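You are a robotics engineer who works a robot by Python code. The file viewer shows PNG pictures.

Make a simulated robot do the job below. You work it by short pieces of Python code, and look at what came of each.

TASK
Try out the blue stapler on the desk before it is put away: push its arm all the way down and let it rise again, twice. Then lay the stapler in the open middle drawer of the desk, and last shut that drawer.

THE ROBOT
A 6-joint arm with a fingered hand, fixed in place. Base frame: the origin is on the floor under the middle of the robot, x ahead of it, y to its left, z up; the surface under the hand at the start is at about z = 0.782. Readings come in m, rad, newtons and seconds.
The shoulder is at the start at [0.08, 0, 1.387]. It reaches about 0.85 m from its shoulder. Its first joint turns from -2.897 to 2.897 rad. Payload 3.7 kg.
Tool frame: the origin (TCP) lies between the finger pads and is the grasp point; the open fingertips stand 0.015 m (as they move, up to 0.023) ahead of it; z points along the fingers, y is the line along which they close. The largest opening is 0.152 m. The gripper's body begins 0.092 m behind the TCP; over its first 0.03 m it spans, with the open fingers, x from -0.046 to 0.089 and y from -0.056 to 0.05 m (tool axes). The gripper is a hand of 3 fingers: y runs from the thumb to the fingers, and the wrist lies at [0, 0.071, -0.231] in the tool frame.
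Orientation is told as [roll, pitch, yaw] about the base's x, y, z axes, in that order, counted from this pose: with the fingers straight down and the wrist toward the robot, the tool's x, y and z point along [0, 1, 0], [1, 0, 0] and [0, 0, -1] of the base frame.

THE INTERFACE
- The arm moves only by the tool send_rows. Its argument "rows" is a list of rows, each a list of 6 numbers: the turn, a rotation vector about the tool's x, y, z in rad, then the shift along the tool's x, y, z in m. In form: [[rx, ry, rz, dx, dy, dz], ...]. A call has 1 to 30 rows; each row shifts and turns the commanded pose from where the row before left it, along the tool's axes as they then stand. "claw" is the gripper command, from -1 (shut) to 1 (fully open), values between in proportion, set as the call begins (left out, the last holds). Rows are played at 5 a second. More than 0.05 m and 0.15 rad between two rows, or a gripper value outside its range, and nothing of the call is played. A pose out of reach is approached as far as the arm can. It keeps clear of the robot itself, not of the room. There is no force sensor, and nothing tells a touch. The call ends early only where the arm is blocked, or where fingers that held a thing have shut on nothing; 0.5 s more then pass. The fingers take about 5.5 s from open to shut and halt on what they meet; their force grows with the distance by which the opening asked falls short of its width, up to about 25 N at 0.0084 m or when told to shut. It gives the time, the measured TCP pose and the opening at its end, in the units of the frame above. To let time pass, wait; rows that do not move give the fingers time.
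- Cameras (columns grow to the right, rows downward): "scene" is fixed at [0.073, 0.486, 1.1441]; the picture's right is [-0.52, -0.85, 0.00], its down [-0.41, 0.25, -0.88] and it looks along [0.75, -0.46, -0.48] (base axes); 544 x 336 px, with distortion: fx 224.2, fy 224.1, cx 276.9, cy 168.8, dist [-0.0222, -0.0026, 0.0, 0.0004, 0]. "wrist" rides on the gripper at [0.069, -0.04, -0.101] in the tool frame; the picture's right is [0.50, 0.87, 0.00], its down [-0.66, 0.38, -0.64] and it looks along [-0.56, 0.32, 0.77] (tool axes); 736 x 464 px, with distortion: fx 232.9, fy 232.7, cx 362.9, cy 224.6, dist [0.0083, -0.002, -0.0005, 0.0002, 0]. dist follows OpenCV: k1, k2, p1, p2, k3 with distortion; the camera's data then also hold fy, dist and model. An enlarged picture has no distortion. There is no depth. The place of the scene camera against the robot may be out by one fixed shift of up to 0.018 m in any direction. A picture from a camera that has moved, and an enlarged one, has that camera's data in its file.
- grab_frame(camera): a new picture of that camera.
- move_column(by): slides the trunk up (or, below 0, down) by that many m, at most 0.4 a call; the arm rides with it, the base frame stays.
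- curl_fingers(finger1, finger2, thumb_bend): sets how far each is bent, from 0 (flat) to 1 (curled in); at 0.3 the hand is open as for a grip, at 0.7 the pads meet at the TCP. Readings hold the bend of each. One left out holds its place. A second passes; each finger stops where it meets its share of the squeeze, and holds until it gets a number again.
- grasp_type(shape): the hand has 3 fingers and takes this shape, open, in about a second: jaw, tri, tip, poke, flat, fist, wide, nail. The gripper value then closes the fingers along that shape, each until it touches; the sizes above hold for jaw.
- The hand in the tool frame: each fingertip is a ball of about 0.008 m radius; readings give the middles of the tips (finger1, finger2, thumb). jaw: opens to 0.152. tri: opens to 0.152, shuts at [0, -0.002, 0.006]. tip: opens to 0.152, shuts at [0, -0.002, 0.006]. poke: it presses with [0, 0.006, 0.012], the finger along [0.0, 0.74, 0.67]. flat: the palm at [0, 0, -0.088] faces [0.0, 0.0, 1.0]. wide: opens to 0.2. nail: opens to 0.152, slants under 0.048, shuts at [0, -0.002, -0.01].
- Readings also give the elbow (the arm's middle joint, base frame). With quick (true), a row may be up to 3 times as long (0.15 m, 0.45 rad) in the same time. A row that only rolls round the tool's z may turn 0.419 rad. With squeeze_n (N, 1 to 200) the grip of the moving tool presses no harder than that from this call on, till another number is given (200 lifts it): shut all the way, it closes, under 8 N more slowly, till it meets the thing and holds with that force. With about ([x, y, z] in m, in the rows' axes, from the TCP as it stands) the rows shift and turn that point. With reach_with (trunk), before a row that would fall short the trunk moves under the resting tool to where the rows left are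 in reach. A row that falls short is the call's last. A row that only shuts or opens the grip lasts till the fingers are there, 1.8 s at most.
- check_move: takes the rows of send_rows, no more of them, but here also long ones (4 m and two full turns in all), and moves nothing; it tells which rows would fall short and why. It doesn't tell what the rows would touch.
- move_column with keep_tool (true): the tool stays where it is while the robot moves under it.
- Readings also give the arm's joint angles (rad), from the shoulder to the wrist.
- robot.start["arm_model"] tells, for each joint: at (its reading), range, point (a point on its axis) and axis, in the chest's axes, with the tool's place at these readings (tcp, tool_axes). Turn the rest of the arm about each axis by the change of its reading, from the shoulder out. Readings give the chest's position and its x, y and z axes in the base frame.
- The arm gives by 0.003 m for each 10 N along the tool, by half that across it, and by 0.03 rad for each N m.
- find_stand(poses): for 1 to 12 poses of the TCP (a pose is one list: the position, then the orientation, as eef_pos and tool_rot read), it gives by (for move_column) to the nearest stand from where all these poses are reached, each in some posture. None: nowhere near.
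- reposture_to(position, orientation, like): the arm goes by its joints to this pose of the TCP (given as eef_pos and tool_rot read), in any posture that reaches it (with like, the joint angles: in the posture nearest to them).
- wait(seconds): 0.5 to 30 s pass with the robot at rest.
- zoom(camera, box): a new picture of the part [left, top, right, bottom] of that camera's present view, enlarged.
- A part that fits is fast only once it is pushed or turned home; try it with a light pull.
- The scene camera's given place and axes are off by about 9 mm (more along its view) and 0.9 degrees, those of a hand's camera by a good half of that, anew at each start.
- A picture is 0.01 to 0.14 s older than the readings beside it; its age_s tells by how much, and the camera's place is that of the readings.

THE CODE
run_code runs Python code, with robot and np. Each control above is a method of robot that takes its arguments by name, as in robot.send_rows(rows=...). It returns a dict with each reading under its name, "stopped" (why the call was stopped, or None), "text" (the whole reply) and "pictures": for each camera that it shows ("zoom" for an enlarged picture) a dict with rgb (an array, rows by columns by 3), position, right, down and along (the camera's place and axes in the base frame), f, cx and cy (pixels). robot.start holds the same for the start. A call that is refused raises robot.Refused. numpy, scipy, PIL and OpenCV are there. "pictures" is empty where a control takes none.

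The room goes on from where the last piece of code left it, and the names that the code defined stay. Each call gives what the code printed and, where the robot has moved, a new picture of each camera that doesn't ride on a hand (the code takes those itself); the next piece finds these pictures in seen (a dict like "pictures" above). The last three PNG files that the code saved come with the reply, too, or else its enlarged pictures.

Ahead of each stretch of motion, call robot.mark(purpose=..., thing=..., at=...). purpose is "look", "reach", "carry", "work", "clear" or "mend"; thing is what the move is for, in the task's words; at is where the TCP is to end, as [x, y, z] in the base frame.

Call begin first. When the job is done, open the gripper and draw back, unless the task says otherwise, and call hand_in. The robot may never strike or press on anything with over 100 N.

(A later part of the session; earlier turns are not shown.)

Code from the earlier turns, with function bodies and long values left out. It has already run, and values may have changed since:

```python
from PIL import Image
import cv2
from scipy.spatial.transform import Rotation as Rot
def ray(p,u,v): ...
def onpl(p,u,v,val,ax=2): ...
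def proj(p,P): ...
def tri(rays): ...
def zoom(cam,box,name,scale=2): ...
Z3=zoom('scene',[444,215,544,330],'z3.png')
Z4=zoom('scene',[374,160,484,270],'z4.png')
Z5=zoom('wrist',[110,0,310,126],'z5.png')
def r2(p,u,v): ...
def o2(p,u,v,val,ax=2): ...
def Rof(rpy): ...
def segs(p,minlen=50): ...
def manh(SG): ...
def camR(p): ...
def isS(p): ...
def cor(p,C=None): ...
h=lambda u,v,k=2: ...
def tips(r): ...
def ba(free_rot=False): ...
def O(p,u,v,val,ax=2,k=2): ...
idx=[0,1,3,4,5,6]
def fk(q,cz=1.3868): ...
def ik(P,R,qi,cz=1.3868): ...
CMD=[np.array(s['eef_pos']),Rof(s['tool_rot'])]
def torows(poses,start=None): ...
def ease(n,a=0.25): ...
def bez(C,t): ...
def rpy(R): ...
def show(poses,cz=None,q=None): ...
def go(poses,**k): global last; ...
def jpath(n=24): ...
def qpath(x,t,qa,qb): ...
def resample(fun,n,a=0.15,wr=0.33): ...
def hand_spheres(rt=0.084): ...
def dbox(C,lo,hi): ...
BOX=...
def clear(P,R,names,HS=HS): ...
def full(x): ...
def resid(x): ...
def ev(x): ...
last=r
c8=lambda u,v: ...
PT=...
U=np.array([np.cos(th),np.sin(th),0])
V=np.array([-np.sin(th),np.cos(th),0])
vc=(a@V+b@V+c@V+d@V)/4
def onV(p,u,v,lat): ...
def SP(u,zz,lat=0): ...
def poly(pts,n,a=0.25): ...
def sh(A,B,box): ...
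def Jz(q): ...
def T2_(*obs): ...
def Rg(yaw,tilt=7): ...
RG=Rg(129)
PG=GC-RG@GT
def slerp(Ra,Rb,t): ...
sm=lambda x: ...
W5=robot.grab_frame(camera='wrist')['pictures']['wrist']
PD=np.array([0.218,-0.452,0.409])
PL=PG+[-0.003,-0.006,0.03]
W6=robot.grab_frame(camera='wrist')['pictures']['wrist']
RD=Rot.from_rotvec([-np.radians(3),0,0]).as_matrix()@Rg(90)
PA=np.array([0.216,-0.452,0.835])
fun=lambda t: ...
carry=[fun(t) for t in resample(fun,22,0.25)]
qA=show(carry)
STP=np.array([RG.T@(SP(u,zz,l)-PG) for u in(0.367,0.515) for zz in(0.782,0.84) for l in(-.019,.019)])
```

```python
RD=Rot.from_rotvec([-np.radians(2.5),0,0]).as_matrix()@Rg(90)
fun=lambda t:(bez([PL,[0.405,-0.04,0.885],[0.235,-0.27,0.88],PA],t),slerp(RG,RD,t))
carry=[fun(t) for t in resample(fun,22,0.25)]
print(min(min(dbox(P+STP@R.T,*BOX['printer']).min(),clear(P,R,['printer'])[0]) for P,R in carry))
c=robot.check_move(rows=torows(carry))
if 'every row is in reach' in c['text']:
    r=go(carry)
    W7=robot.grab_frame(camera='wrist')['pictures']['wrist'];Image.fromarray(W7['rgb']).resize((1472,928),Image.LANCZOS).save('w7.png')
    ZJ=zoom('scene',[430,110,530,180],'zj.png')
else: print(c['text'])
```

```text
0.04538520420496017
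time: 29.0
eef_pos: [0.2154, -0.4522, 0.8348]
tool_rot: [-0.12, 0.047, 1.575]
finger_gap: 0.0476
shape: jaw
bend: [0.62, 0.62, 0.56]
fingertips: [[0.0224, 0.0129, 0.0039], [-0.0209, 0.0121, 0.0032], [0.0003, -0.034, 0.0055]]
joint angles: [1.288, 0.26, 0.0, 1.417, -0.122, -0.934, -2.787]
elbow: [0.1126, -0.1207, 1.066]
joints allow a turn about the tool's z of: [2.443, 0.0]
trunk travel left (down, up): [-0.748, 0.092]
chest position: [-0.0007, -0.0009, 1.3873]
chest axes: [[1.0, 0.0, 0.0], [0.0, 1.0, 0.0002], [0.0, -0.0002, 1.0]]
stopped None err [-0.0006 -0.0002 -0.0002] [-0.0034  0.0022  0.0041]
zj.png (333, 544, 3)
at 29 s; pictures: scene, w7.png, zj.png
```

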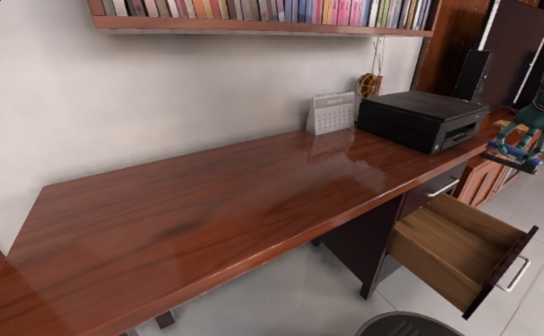

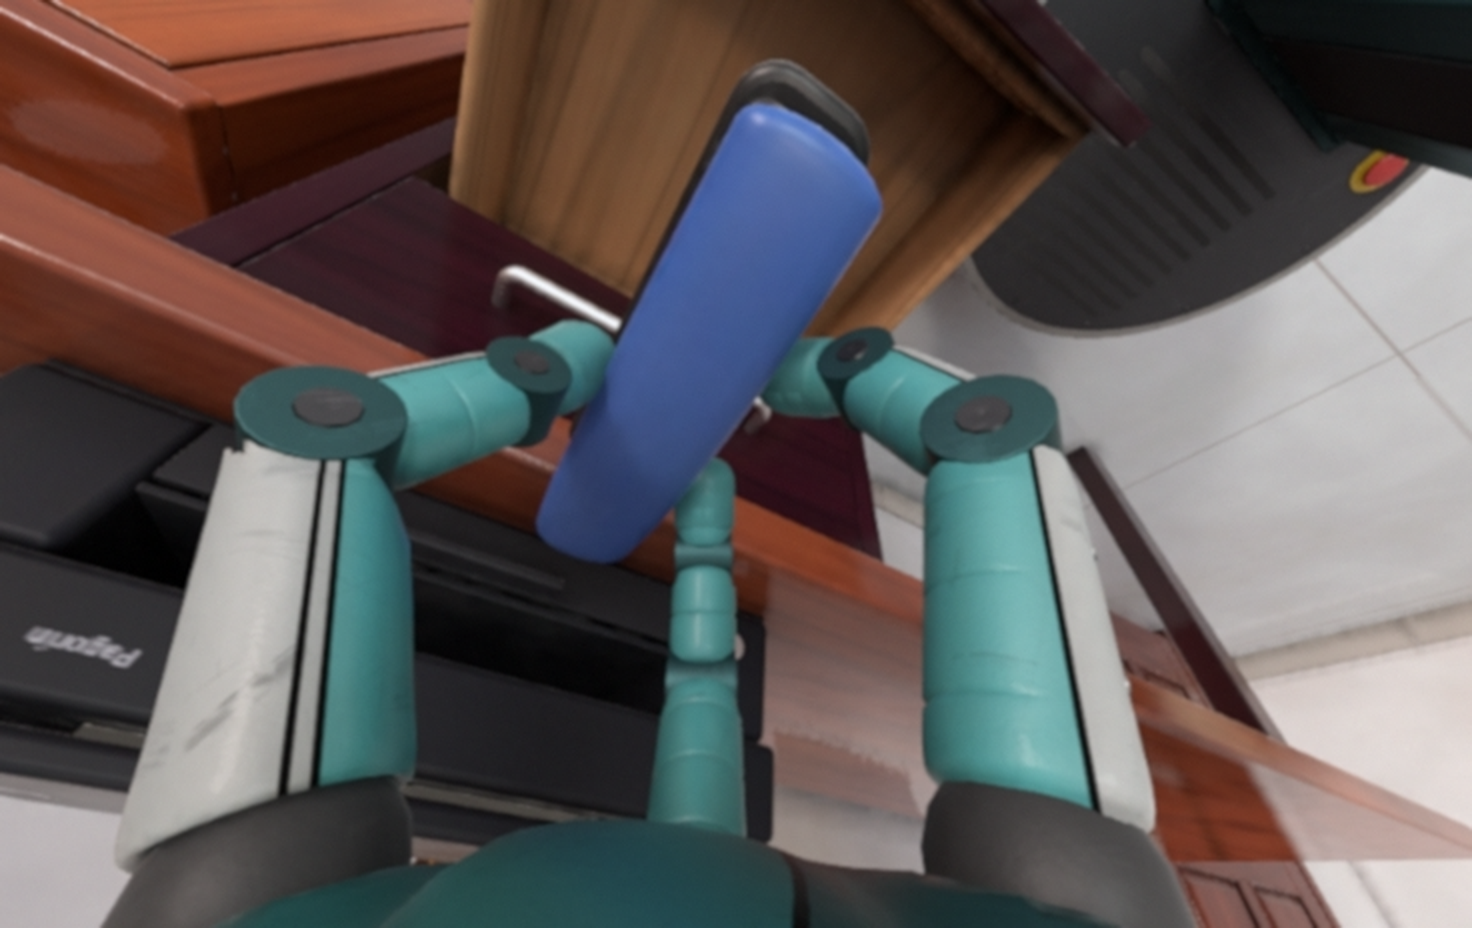

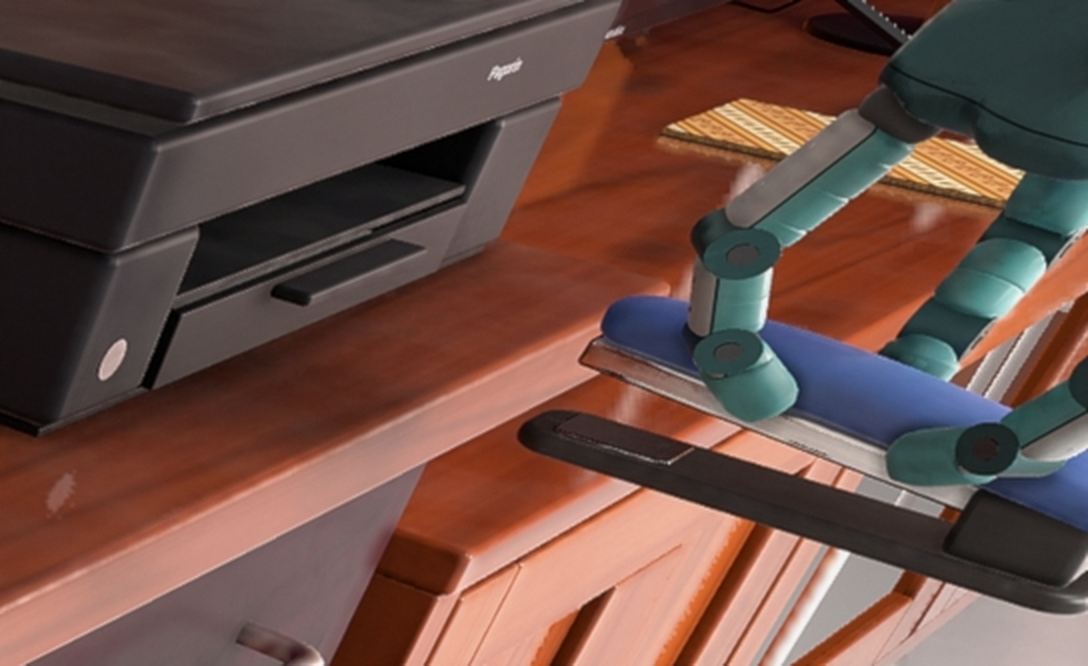

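```python
ZK=zoom('wrist',[430,0,600,110],'zk.png')
ZL=zoom('wrist',[180,20,380,170],'zl.png')
for n,P,Zp in [('front near top outer',(0.068,-0.235,0.522),ZK),('front near top inner',(0.085,-0.235,0.522),ZK),('box inner top',(0.098,-0.258,0.479),ZK),('floor corner',(0.098,-0.258,0.36),ZK),('top handle',(0.35,-0.566,0.622),ZL),('floor edge',(0.3,-0.657,0.36),ZL),('floor edge',(0.42,-0.657,0.36),ZL)]:
    print(n,proj(cor(Zp),P)*2)
print('desk edge',O(W7,0,165,0.757),O(W7,920,582,0.757),O(W7,0,235,0.782))
```

```text
zk.png (461, 736, 3)
zl.png (461, 736, 3)
front near top outer [1244.482   497.0403]
front near top inner [1132.5139  602.8772]
box inner top [861.4851 537.906 ]
floor corner [645.7828 418.6861]
top handle [574.3436 701.4945]
floor edge [669.9955  51.1993]
floor edge [589.2176 416.6235]
desk edge [ 0.3196 -0.6995  0.757 ] [ 0.3213 -0.2419  0.757 ] [ 0.3249 -0.6791  0.782 ]
at 29 s; pictures: zk.png, zl.png
```

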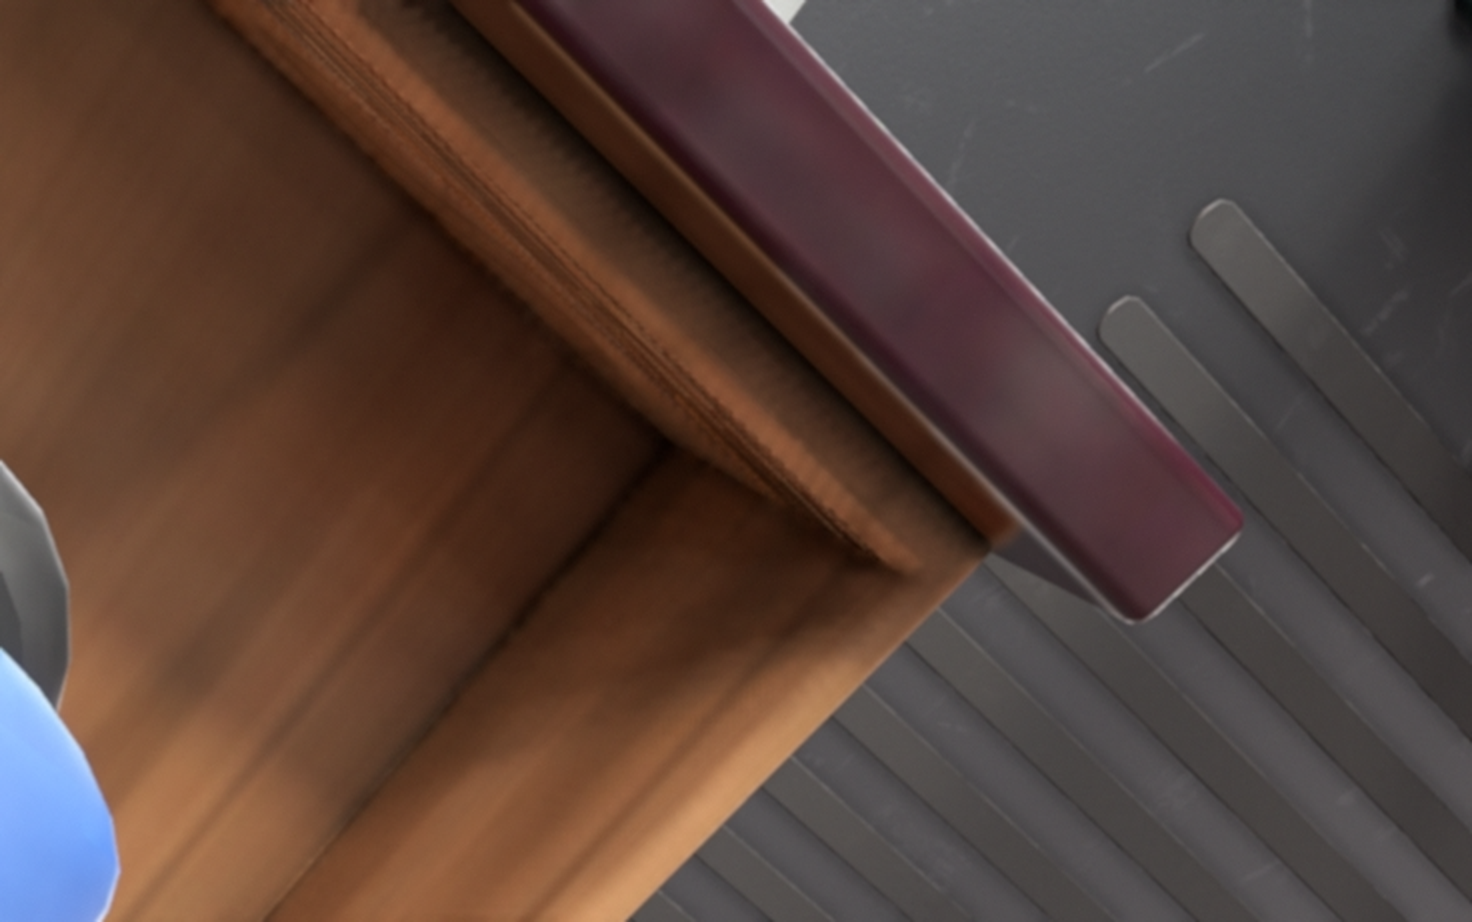

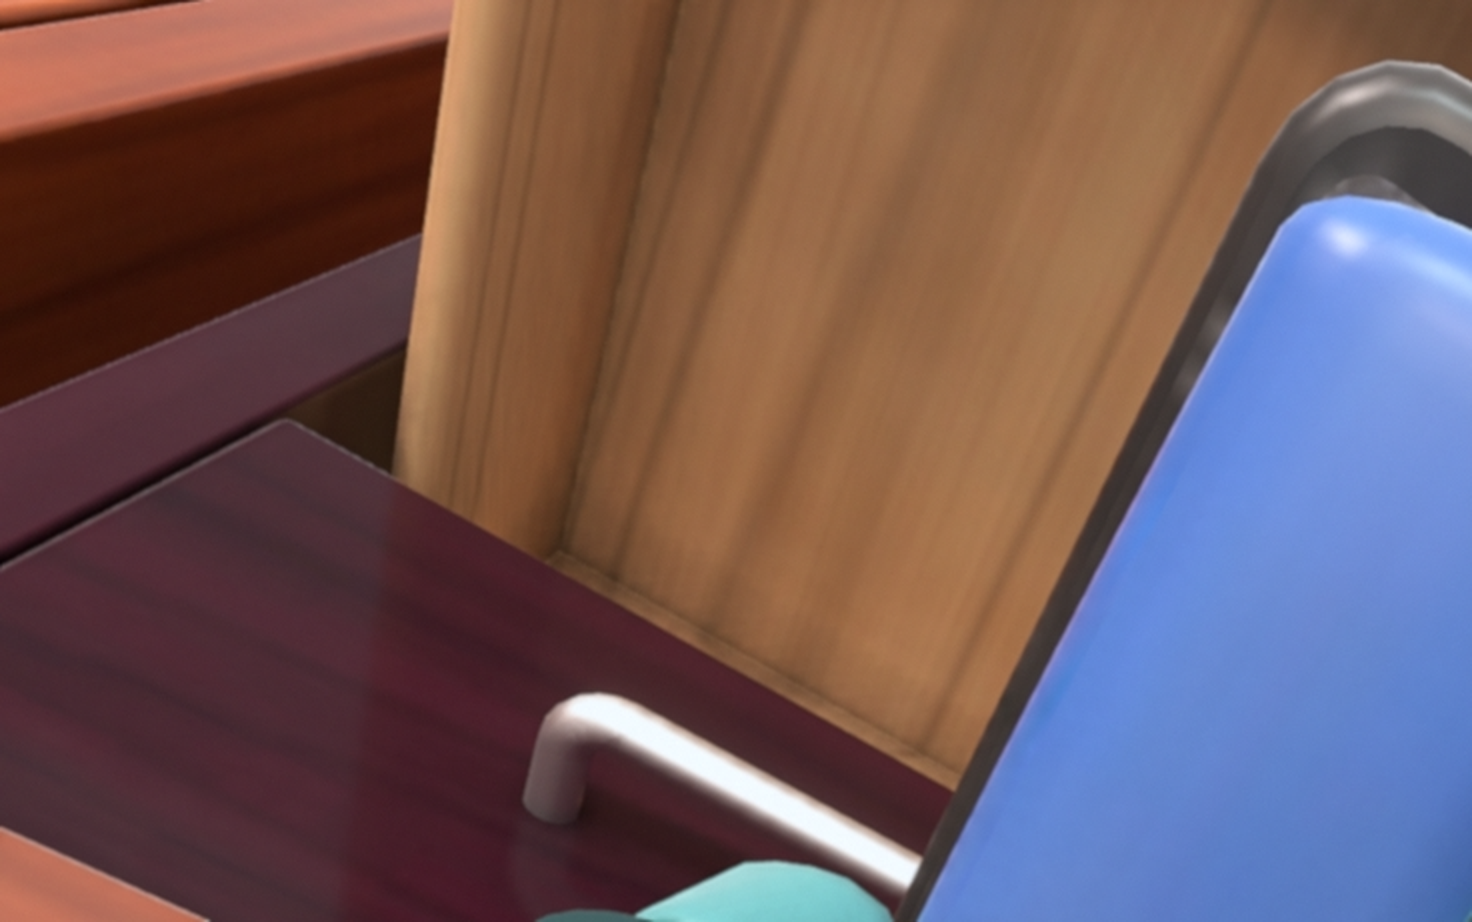

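```python
PT+=[([(Z3,h(695,402)),(ZK,h(1246,522))],None),([(Z3,h(608,387)),(ZK,h(885,562))],None),([(Z4,h(497,277)),(ZL,h(562,549))],None),([(Z4,h(668,103)),(ZL,h(553,803))],None)]
ba()
xin,yin,_=tri([ray(cor(Z3),*h(608,387)),ray(cor(ZK),*h(885,562))])[0]
print('floor near corner',O(ZK,671,441,yin,1),O(ZK,671,441,xin,0))
Pb=tri([ray(cor(Z4),*h(497,277)),ray(cor(ZL),*h(562,549))])[0];print(Pb,O(Z5,622,642,Pb[1],1))
if abs(Pb[2]-0.36)<0.02:
    r=robot.move_column(by=-0.385);last=r;print(r['text'],r['stopped'])
    CMD[0]=CMD[0]+[0,0,-0.385]
    W8=robot.grab_frame(camera='wrist')['pictures']['wrist'];Image.fromarray(W8['rgb']).resize((1472,928),Image.LANCZOS).save('w8.png')
    ZM=zoom('scene',[430,200,540,290],'zm.png')
```

```text
cost 14.067215545510841 {'tS': array([ 0.    ,  0.0054, -0.0215]), 'tW': array([0.005 , 0.0013, 0.0054]), 'rS': array([0.0061, 0.0119, 0.004 ]), 'rW': array([-0.006 ,  0.0079,  0.0013])} sd [0.0017 0.0012 0.0012 0.0005 0.0005 0.0014]
[[ 0.0703 -0.6727  0.525 ]
 [ 0.0855 -0.6753  0.5223]
 [ 0.4164 -0.6512  0.9195]
 [ 0.4661 -0.6507  0.9194]
 [ 0.3896 -0.6882  0.9161]
 [ 0.7412 -0.1004  0.7816]
 [ 0.4859  0.1545  0.7898]
 [ 0.5109  0.1765  0.7913]
 [ 0.5267  0.1563  0.7902]
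 [ 0.4998  0.1347  0.7898]
 [ 0.0694 -0.232   0.5231]
 [ 0.0978 -0.2521  0.4809]
 [ 0.4683 -0.6543  0.3658]
 [ 0.3773 -0.5649  0.6232]]
floor near corner [ 0.0976 -0.2521  0.3655] [ 0.0978 -0.2529  0.3676]
[ 0.4671 -0.6542  0.3651] [ 0.1013 -0.6542  0.3657]
time: 34.4
eef_pos: [0.2161, -0.452, 0.4503]
tool_rot: [-0.12, 0.047, 1.575]
finger_gap: 0.0476
shape: jaw
bend: [0.62, 0.62, 0.56]
fingertips: [[0.0224, 0.0129, 0.0039], [-0.0209, 0.0121, 0.0032], [0.0003, -0.034, 0.0055]]
joint angles: [1.288, 0.262, 0.0, 1.419, -0.12, -0.937, -2.787]
elbow: [0.1179, -0.1198, 0.6801]
trunk travel left (down, up): [-0.363, 0.477]
chest position: [0.0003, -0.0013, 1.002]
chest axes: [[1.0, 0.0, -0.0001], [0.0, 1.0, 0.0004], [0.0001, -0.0004, 1.0]] None
zm.png (333, 544, 3)
at 34 s; pictures: scene, w8.png, zm.png
```

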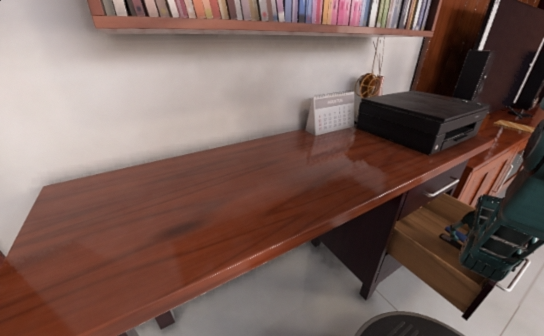

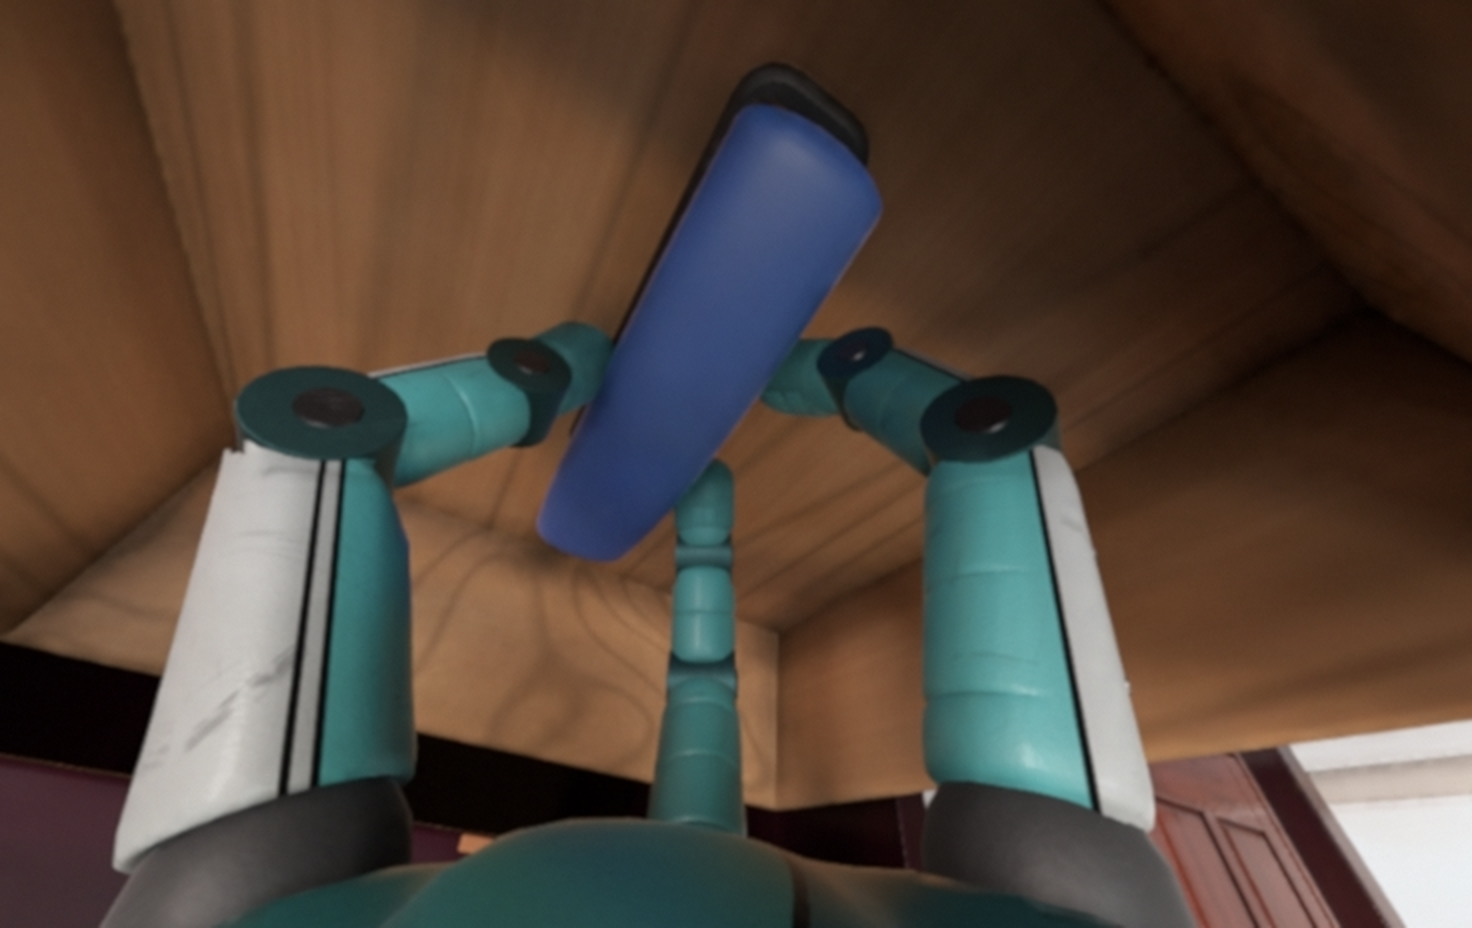

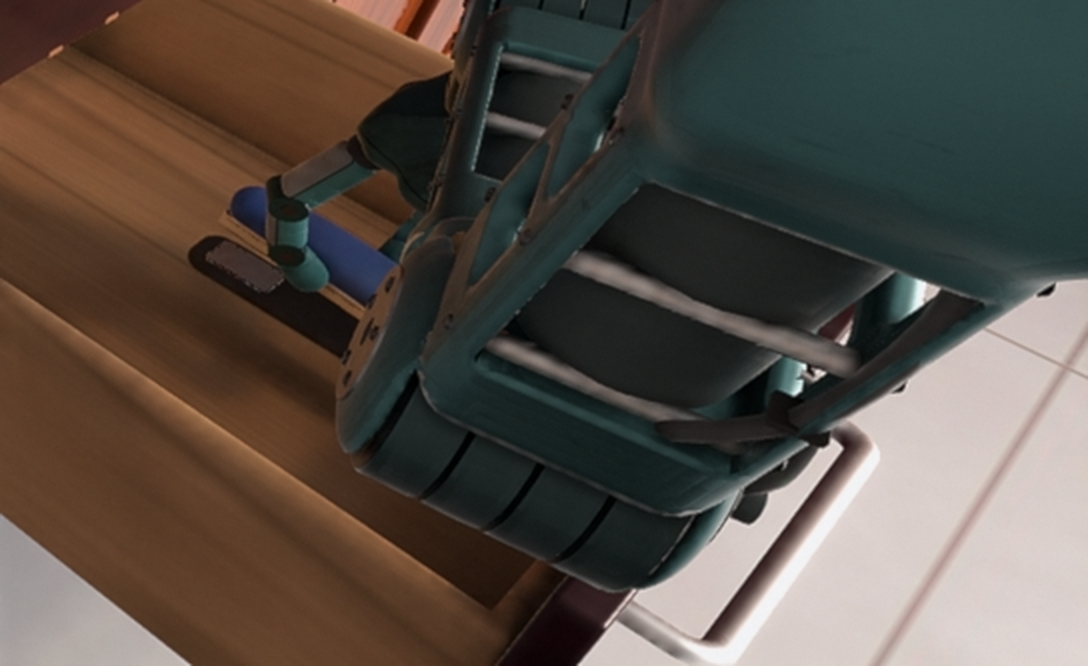

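```python
Pc=tri([ray(cor(ZK),*h(671,441)),ray(cor(W8),*h(1367,308))]);print(Pc)
print(O(W8,112,0,-0.6543,1),O(W8,225,430,-0.6543,1),O(W8,1367,308,-0.2525,1),O(W8,779,633,-0.2525,1))
zf=np.mean([Pc[0][2],0.3655,O(W8,112,0,-0.6543,1)[2],O(W8,779,633,-0.2525,1)[2]]);print(zf)
if abs(zf-0.3655)<0.005:
    PD=np.array([0.226,-0.452,zf+0.0465])
    robot.mark(purpose='carry',thing='the blue stapler',at=PD.tolist())
    Pa=CMD[0].copy()
    r=go([(bez([Pa,PD+[0,0,0.02],PD+[0,0,0.007],PD],t),RD) for t in ease(7,0.3)])
    W9=robot.grab_frame(camera='wrist')['pictures']['wrist'];Image.fromarray(W9['rgb']).resize((1472,928),Image.LANCZOS).save('w9.png')
    ZN=zoom('scene',[425,220,480,260],'zn.png')
    print(sh(W8,W9,(372,52,442,120)),sh(W8,W9,(265,240,330,288)))
```

```text
(array([ 0.0987, -0.2502,  0.3616]), [np.float64(0.0013506187178908412), np.float64(0.0013506187178908007)])
[ 0.2435 -0.6543  0.3639] [ 0.452  -0.6543  0.3694] [ 0.1004 -0.2525  0.3635] [ 0.4697 -0.2525  0.3624]
0.363364662488239
time: 36.3
eef_pos: [0.2256, -0.4526, 0.4105]
tool_rot: [-0.12, 0.047, 1.575]
finger_gap: 0.0476
shape: jaw
bend: [0.62, 0.62, 0.56]
fingertips: [[0.0224, 0.0129, 0.0039], [-0.0209, 0.0121, 0.0032], [0.0003, -0.034, 0.0055]]
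joint angles: [1.264, 0.284, 0.0, 1.23, -0.162, -0.775, -2.726]
elbow: [0.1183, -0.1258, 0.6864]
joints allow a turn about the tool's z of: [1.745, -0.175]
trunk travel left (down, up): [-0.363, 0.477]
chest position: [0.0003, -0.0014, 1.002]
chest axes: [[1.0, 0.0, -0.0001], [0.0, 1.0, 0.0004], [0.0001, -0.0004, 1.0]]
stopped None err [-0.0004 -0.0006  0.0006] [-0.0034  0.0022  0.0041]
zn.png (333, 544, 3)
(array([-0.6984,  1.1458], dtype=float32), 0.96545065176885) (array([-12.6058,   5.2035], dtype=float32), 0.692237035903875)
at 36 s; pictures: scene, w9.png, zn.png
```

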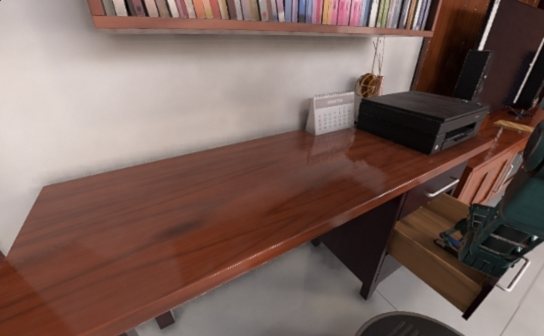

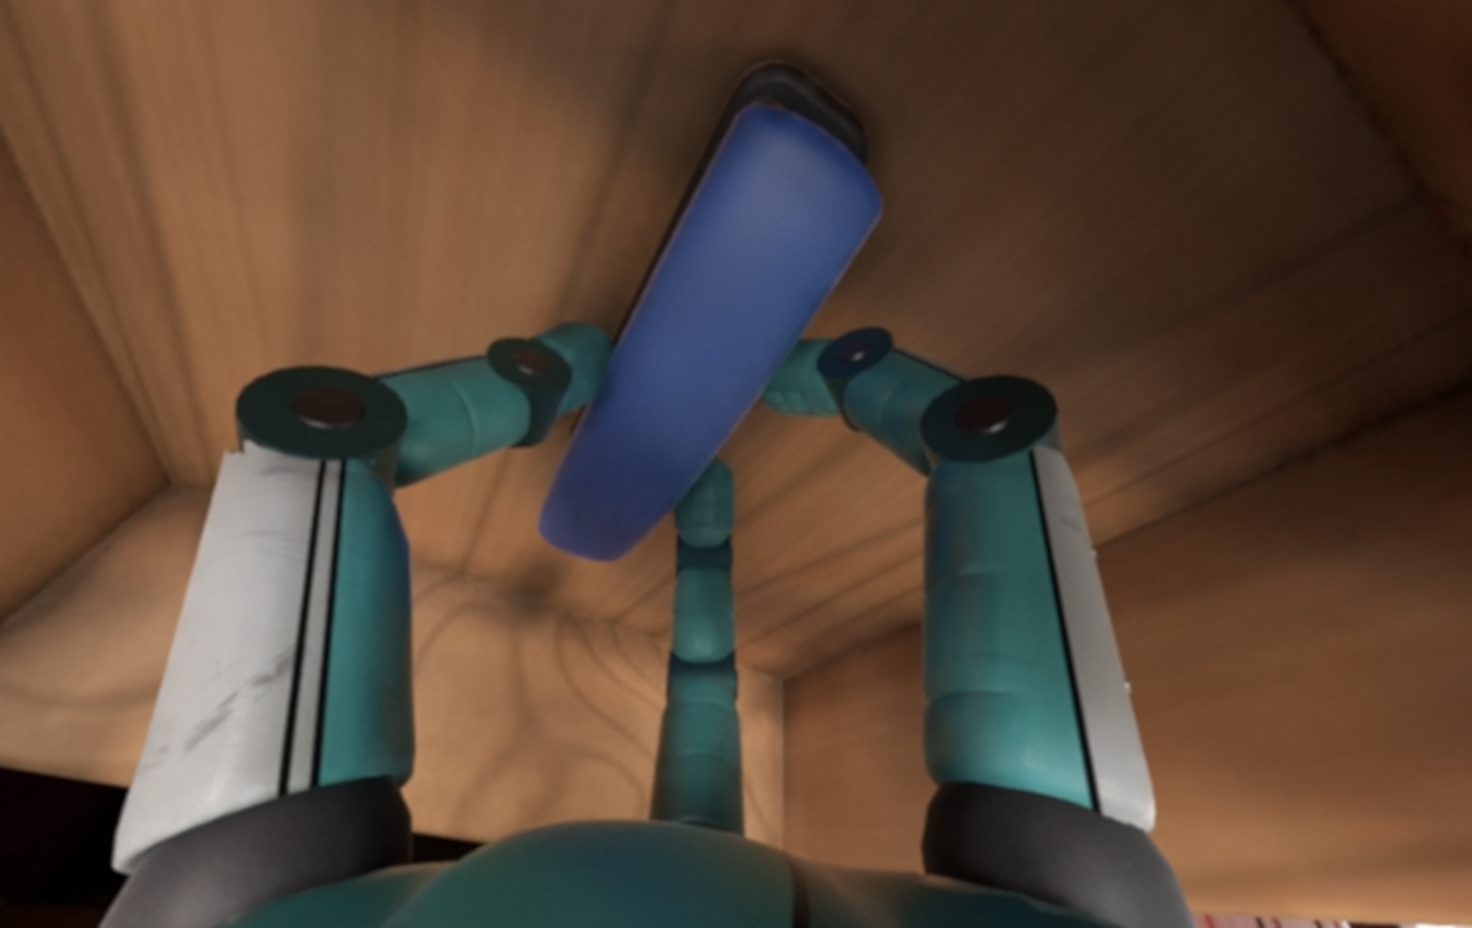

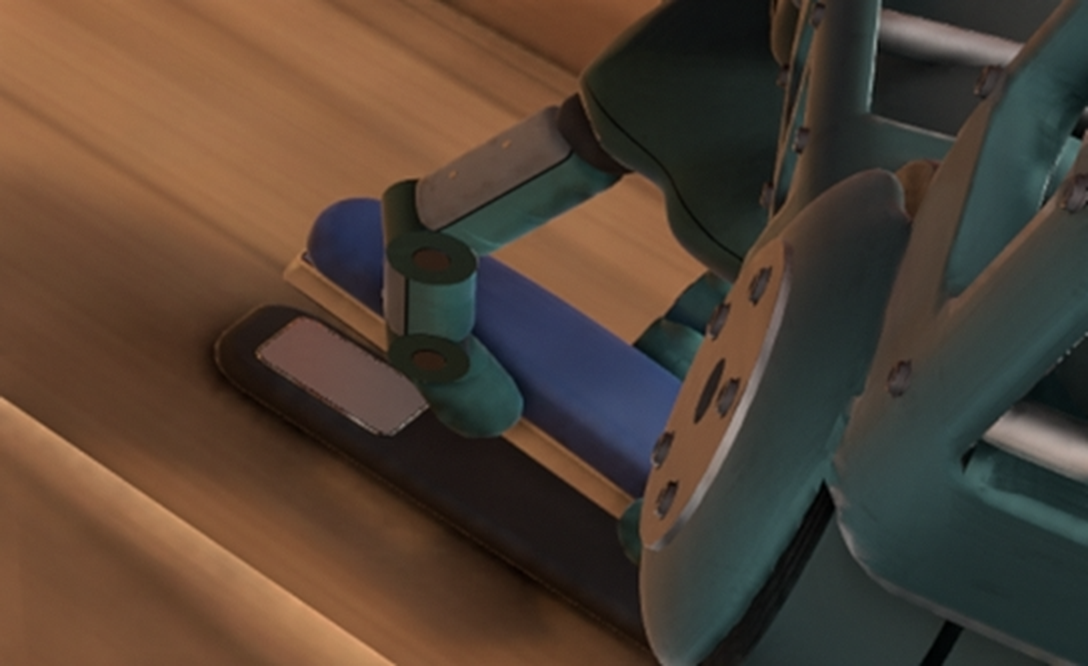

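```python
print(tri([ray(cor(ZL),*h(562,549)),ray(cor(W9),*h(172,484))]))
def ortho(p,zz,xs,ys):
    q=cor(p);X,Y=np.meshgrid(xs,ys);D=np.stack([X,Y,np.full_like(X,zz)],-1)-q['position']
    C=D@camR(q);x=C[...,0]/C[...,2];y=C[...,1]/C[...,2];k1,k2,p1,p2,k3=q['dist'];r2=x*x+y*y;s_=1+k1*r2+k2*r2*r2
    u=q['cx']+q['f']*(x*s_+2*p1*x*y+p2*(r2+2*x*x));v=q['cy']+q['fy']*(y*s_+p1*(r2+2*y*y)+2*p2*x*y)
    return cv2.remap(p['rgb'].astype(np.float32).mean(2),u.astype(np.float32),v.astype(np.float32),cv2.INTER_LINEAR)
def prof(p,zz,xs,ys):
    a=np.log(ortho(p,zz,xs,ys).mean(1)+1)
    from scipy.ndimage import gaussian_filter1d as g
    return (a-g(a,12))[10:-10]
for xs,ys in [(np.arange(.26,.30,.001),np.arange(-.645,-.53,.0005)),(np.arange(.12,.18,.001),np.arange(-.40,-.26,.0005))]:
    zs=np.arange(0.345,0.385,0.001);cc=[np.corrcoef(prof(W8,z_,xs,ys),prof(W9,z_,xs,ys))[0,1] for z_ in zs];print(zs[np.argmax(cc)],max(cc))
    cc=[np.corrcoef(prof(W7,z_,xs,ys),prof(W9,z_,xs,ys))[0,1] for z_ in zs];print(' 7-9',zs[np.argmax(cc)],max(cc))
# same measure on the desk, for the bias
Image.fromarray(np.hstack([cv2.resize(Wx['rgb'][20:290,250:460],None,fx=3,fy=3,interpolation=cv2.INTER_CUBIC) for Wx in (W8,W9)])).save('cmp.png')
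```

```text
(array([ 0.4707, -0.6549,  0.3641]), [np.float64(0.0001665408490364588), np.float64(0.0001665408490363005)])
0.365 0.987216209542057
 7-9 0.36 0.928592450755238
0.363 0.9914978586961392
 7-9 0.363 0.8840762561807262
at 36 s; pictures: cmp.png
```

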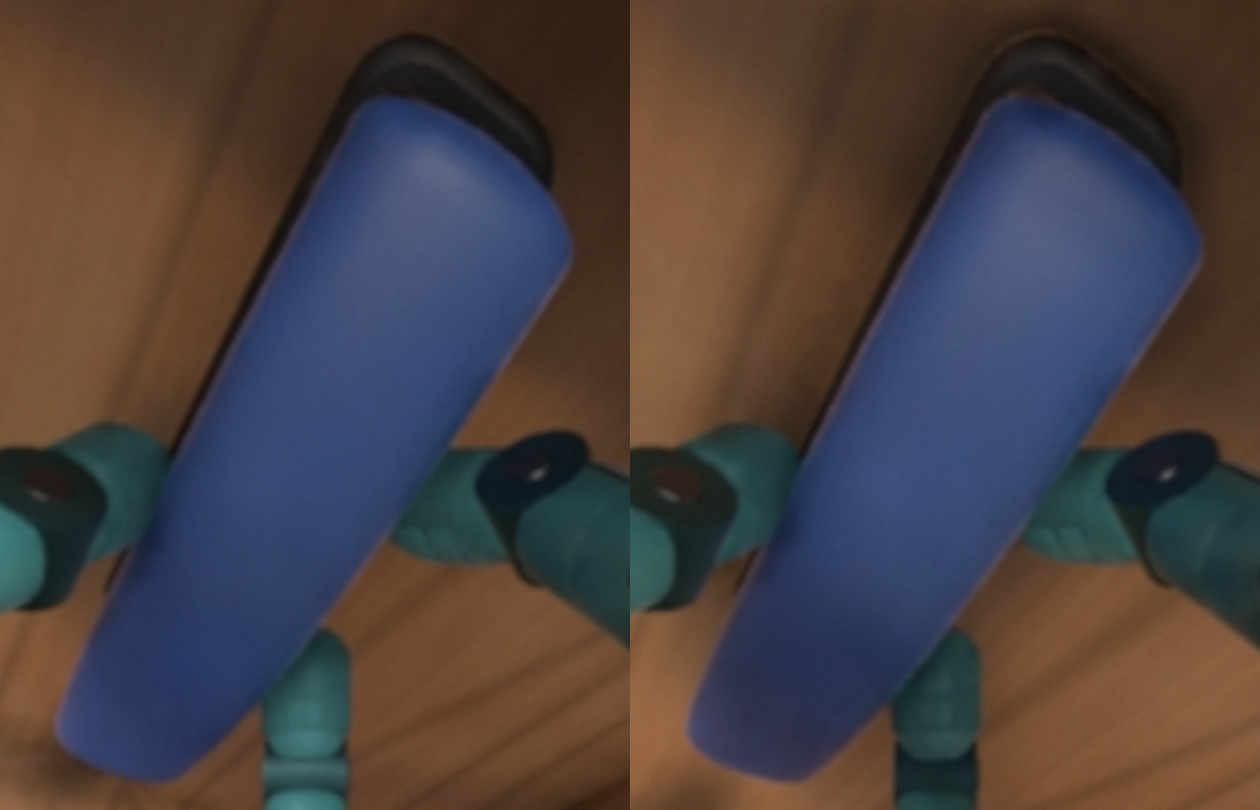

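```python
robot.mark(purpose='clear',thing='the blue stapler',at=CMD[0].tolist())
r=go([(CMD[0],CMD[1])],claw=0.12)
W10=robot.grab_frame(camera='wrist')['pictures']['wrist'];Image.fromarray(W10['rgb']).resize((1472,928),Image.LANCZOS).save('w10.png')
ZO=zoom('scene',[425,220,480,260],'zo.png');print(sh(ZN,ZO,(95,150,185,230)))
BOX.update(front=([.069,-.675,.335],[.098,-.232,.524]),handle=([.029,-.575,.425],[.069,-.34,.45]),thandle=([.342,-.575,.614],[.378,-.34,.632]),cab=([.377,-.7,.527],[.85,-.21,.755]),desk=([.32,-.72,.752],[.85,.8,.782]),stap=([.15,-.485,.363],[.305,-.44,.425]),wall=([.086,-.252,.34],[.4,-.238,.481]))
RP=Rg(90,56)@Rot.from_rotvec([0,0,np.radians(55)]).as_matrix()
PP=np.array([0.025,-0.452,0.490]);Pa=CMD[0].copy()
fun=lambda t:(bez([Pa,Pa+[0,0,0.15],[0.15,-0.452,0.64],[-0.02,-0.452,0.63],[-0.005,-0.452,0.52],PP],t),slerp(RD,RP,sm((t-0.15)/0.8)))
over=[fun(t) for t in resample(fun,22,0.14)]
qP=show(over)
N2=['front','handle','thandle','cab','desk','stap','wall']
for i,(P,R) in enumerate(over):
    print(i,clear(P,R,N2,hand_spheres(max(0.008,0.05-0.0025*i))[0]).round(3))
print(clear(np.array([0.362,-0.452,0.49]),RP,N2,hand_spheres(0.008)[0]).round(3))
print(robot.check_move(rows=torows(over+[(np.array([x,-0.452,0.49]),RP) for x in np.linspace(0.07,0.365,7)]))['text'])
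```

```text
time: 37.8
eef_pos: [0.2257, -0.453, 0.4109]
tool_rot: [-0.12, 0.047, 1.575]
finger_gap: 0.0846
shape: jaw
bend: [0.48, 0.48, 0.47]
fingertips: [[0.0434, 0.0257, 0.0056], [-0.0435, 0.0253, 0.0063], [0.0008, -0.0509, 0.0064]]
joint angles: [1.264, 0.286, 0.0, 1.229, -0.164, -0.775, -2.724]
elbow: [0.1183, -0.1258, 0.6864]
joints allow a turn about the tool's z of: [1.745, -0.175]
trunk travel left (down, up): [-0.363, 0.477]
chest position: [0.0002, -0.0011, 1.002]
chest axes: [[1.0, 0.0, 0.0], [0.0, 1.0, 0.0001], [0.0, -0.0001, 1.0]]
stopped None err [-0.0003 -0.001   0.001 ] [-0.0034  0.0022  0.0041]
zo.png (333, 544, 3)
(array([-0.0448, -0.5443], dtype=float32), 0.6742083507347336)
[ 0.226 -0.452  0.415] [-7.  2. 90.] q [ 1.26  0.28  1.26 -0.16 -0.8  -2.73] e0.000 wr [ 0.198 -0.371  0.641] el [ 0.12 -0.12  0.68] 0.000 0.006
[ 0.225 -0.452  0.432] [-7.  2. 90.] q [ 1.27  0.28  1.33 -0.15 -0.87 -2.74] e0.000 wr [ 0.197 -0.371  0.658] el [ 0.12 -0.12  0.68] 0.000 0.017
[ 0.222 -0.452  0.46 ] [-7.  2. 90.] q [ 1.27  0.27  1.45 -0.13 -0.98 -2.77] e0.000 wr [ 0.194 -0.371  0.685] el [ 0.12 -0.12  0.68] 0.000 0.028
[ 0.214 -0.452  0.493] [-7.  2. 90.] q [ 1.29  0.27  1.57 -0.11 -1.1  -2.81] e0.000 wr [ 0.186 -0.371  0.719] el [ 0.11 -0.12  0.68] 0.000 0.034
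[ 0.2   -0.452  0.524] [-7.  2. 90.] q [ 1.33  0.28  1.68 -0.07 -1.21 -2.85] e0.000 wr [ 0.171 -0.372  0.75 ] el [ 0.11 -0.12  0.68] 0.008 0.034
[ 0.182 -0.452  0.55 ] [-9.  1. 88.] q [ 1.39  0.3   1.75 -0.03 -1.32 -2.87] e0.000 wr [ 0.149 -0.375  0.776] el [ 0.1  -0.13  0.69] 0.043 0.031
[ 0.163 -0.452  0.567] [-11.  -1.  86.] q [ 1.46  0.32  1.79  0.02 -1.4  -2.87] e0.000 wr [ 0.124 -0.38   0.794] el [ 0.1  -0.14  0.69] 0.067 0.026
[ 0.144 -0.452  0.579] [-14.  -3.  83.] q [ 1.53  0.34  1.81  0.08 -1.47 -2.86] e0.000 wr [ 0.097 -0.386  0.807] el [ 0.09 -0.15  0.69] 0.079 0.022
[ 0.126 -0.452  0.587] [-17.  -5.  80.] q [ 1.6   0.37  1.8   0.13 -1.52 -2.83] e0.000 wr [ 0.07  -0.392  0.814] el [ 0.08 -0.16  0.7 ] 0.085 0.020
[ 0.109 -0.452  0.592] [-19.  -8.  77.] q [ 1.66  0.39  1.78  0.18 -1.56 -2.8 ] e0.000 wr [ 0.044 -0.397  0.817] el [ 0.07 -0.16  0.7 ] 0.089 0.018
[ 0.093 -0.452  0.594] [-22. -11.  74.] q [ 1.72  0.41  1.74  0.22 -1.58 -2.77] e0.000 wr [ 0.018 -0.402  0.817] el [ 0.05 -0.17  0.7 ] 0.091 0.016
[ 0.077 -0.452  0.593] [-24. -14.  71.] q [ 1.78  0.43  1.69  0.26 -1.6  -2.74] e0.000 wr [-0.008 -0.406  0.814] el [ 0.04 -0.17  0.71] 0.093 0.015
[ 0.063 -0.452  0.591] [-27. -18.  68.] q [ 1.84  0.45  1.64  0.3  -1.61 -2.71] e0.000 wr [-0.032 -0.409  0.808] el [ 0.03 -0.17  0.71] 0.094 0.015
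[ 0.05  -0.452  0.586] [-29. -21.  65.] q [ 1.89  0.46  1.57  0.34 -1.6  -2.68] e0.000 wr [-0.056 -0.412  0.799] el [ 0.02 -0.17  0.71] 0.095 0.014
[ 0.038 -0.452  0.58 ] [-32. -25.  63.] q [ 1.94  0.48  1.5   0.37 -1.59 -2.65] e0.000 wr [-0.078 -0.414  0.788] el [ 0.01 -0.18  0.72] 0.096 0.014
[ 0.028 -0.452  0.571] [-34. -29.  60.] q [ 1.98  0.5   1.42  0.4  -1.57 -2.62] e0.000 wr [-0.099 -0.415  0.773] el [ 0.   -0.18  0.72] 0.096 0.014
[ 0.019 -0.452  0.56 ] [-36. -33.  58.] q [ 2.01  0.51  1.32  0.43 -1.55 -2.59] e0.000 wr [-0.117 -0.415  0.756] el [-0.   -0.18  0.72] 0.095 0.014
[ 0.013 -0.452  0.546] [-38. -36.  55.] q [ 2.04  0.53  1.22  0.46 -1.51 -2.57] e0.000 wr [-0.132 -0.414  0.735] el [-0.01 -0.18  0.72] 0.093 0.015
[ 0.01  -0.452  0.528] [-39. -40.  53.] q [ 2.06  0.54  1.1   0.48 -1.45 -2.56] e0.000 wr [-0.143 -0.413  0.71 ] el [-0.02 -0.18  0.73] 0.088 0.018
[ 0.014 -0.452  0.509] [-40. -42.  52.] q [ 2.07  0.55  0.99  0.5  -1.38 -2.55] e0.000 wr [-0.144 -0.412  0.686] el [-0.02 -0.18  0.73] 0.058 0.020
[ 0.021 -0.452  0.494] [-40. -43.  51.] q [ 2.06  0.55  0.93  0.51 -1.33 -2.56] e0.000 wr [-0.137 -0.411  0.671] el [-0.02 -0.18  0.73] 0.009 0.016
[ 0.025 -0.452  0.49 ] [-40. -43.  51.] q [ 2.05  0.55  0.92  0.51 -1.31 -2.56] e0.000 wr [-0.134 -0.411  0.667] el [-0.02 -0.18  0.73] 0.000 0.006
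0 [0.019 0.074 0.091 0.106 0.12  0.002 0.146]
1 [0.019 0.085 0.092 0.1   0.11  0.001 0.15 ]
2 [0.029 0.092 0.089 0.096 0.097 0.015 0.155]
3 [0.045 0.104 0.089 0.103 0.092 0.047 0.162]
4 [0.045 0.106 0.091 0.118 0.098 0.079 0.173]
5 [0.045 0.111 0.103 0.138 0.118 0.103 0.179]
6 [0.039 0.115 0.123 0.158 0.142 0.122 0.185]
7 [0.039 0.119 0.145 0.18  0.16  0.136 0.19 ]
8 [0.042 0.121 0.166 0.201 0.176 0.146 0.193]
9 [0.046 0.123 0.187 0.221 0.19  0.154 0.196]
10 [0.049 0.123 0.208 0.241 0.206 0.16  0.198]
11 [0.048 0.122 0.227 0.261 0.223 0.165 0.199]
12 [0.046 0.119 0.246 0.28  0.242 0.169 0.2  ]
13 [0.046 0.115 0.264 0.298 0.26  0.172 0.202]
14 [0.046 0.109 0.28  0.314 0.278 0.174 0.203]
15 [0.046 0.1   0.294 0.326 0.296 0.174 0.203]
16 [0.045 0.091 0.306 0.337 0.314 0.171 0.204]
17 [0.042 0.079 0.316 0.345 0.33  0.167 0.199]
18 [0.04  0.061 0.323 0.347 0.345 0.158 0.192]
19 [0.036 0.042 0.325 0.344 0.354 0.144 0.182]
20 [0.029 0.026 0.323 0.338 0.355 0.13  0.175]
21 [0.025 0.021 0.321 0.335 0.355 0.124 0.172]
[0.108 0.141 0.041 0.015 0.099 0.043 0.141]
every row is in reach
fingertips at the last pose, as now bent (base frame): [[0.368, -0.402, 0.483], [0.396, -0.474, 0.525], [0.347, -0.481, 0.452]]
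at 38 s; pictures: scene, w10.png, zo.png
```

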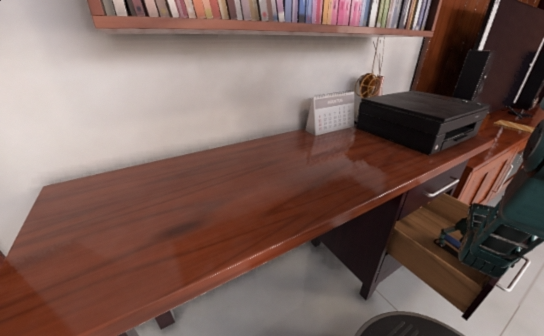

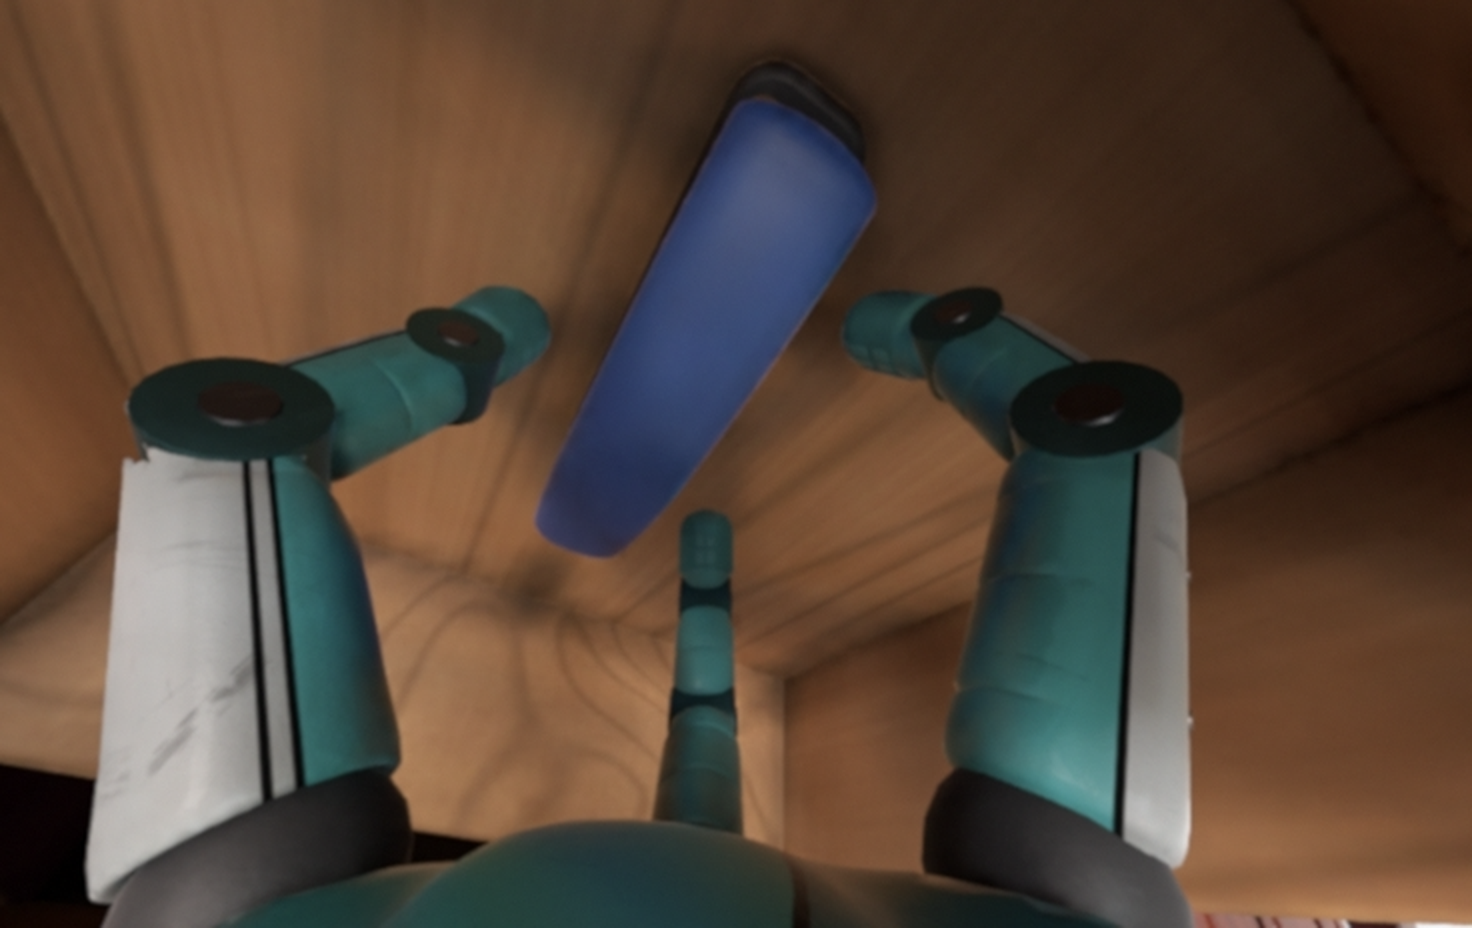

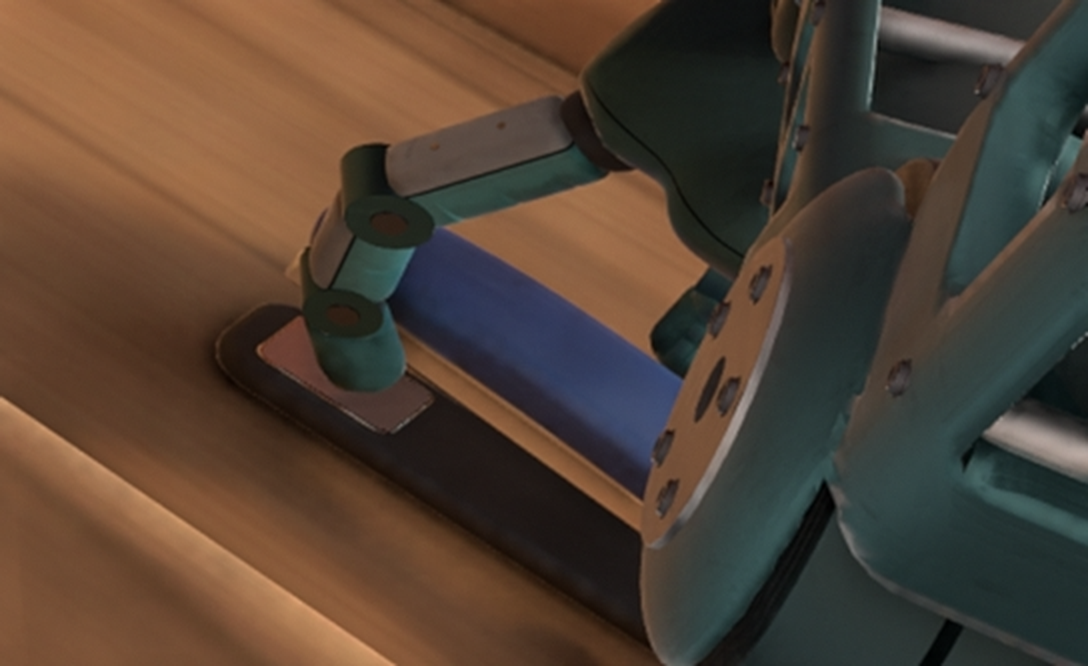

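```python
robot.mark(purpose='reach',thing='the middle drawer of the desk',at=PP.tolist())
r=go(over,claw=-1)
W11=robot.grab_frame(camera='wrist')['pictures']['wrist'];Image.fromarray(W11['rgb']).resize((1472,928),Image.LANCZOS).save('w11.png')
ZP=zoom('scene',[384,190,544,300],'zp.png')
print(tips(last))
```

```text
time: 42.7
eef_pos: [0.023, -0.4513, 0.4905]
tool_rot: [-0.708, -0.744, 0.903]
finger_gap: 0.0
shape: jaw
bend: [0.7, 0.7, 0.7]
fingertips: [[0.0065, 0.004, 0.0075], [-0.0068, 0.0044, 0.0065], [-0.0001, -0.0082, 0.0057]]
joint angles: [2.053, 0.552, 0.0, 0.911, 0.515, -1.306, -2.574]
elbow: [-0.0153, -0.1873, 0.7284]
joints allow a turn about the tool's z of: [0.698, -0.349]
trunk travel left (down, up): [-0.363, 0.477]
chest position: [0.0001, -0.0012, 1.002]
chest axes: [[1.0, 0.0, 0.0001], [0.0, 1.0, 0.0002], [-0.0001, -0.0002, 1.0]]
stopped None err [-0.002   0.0007  0.0005] [-0.0035 -0.0003  0.0039]
zp.png (333, 544, 3)
[array([ 0.0289, -0.4437,  0.4859]), array([ 0.0326, -0.4543,  0.4931]), array([ 0.024 , -0.4561,  0.4818])]
at 43 s; pictures: scene, w11.png, zp.png
```

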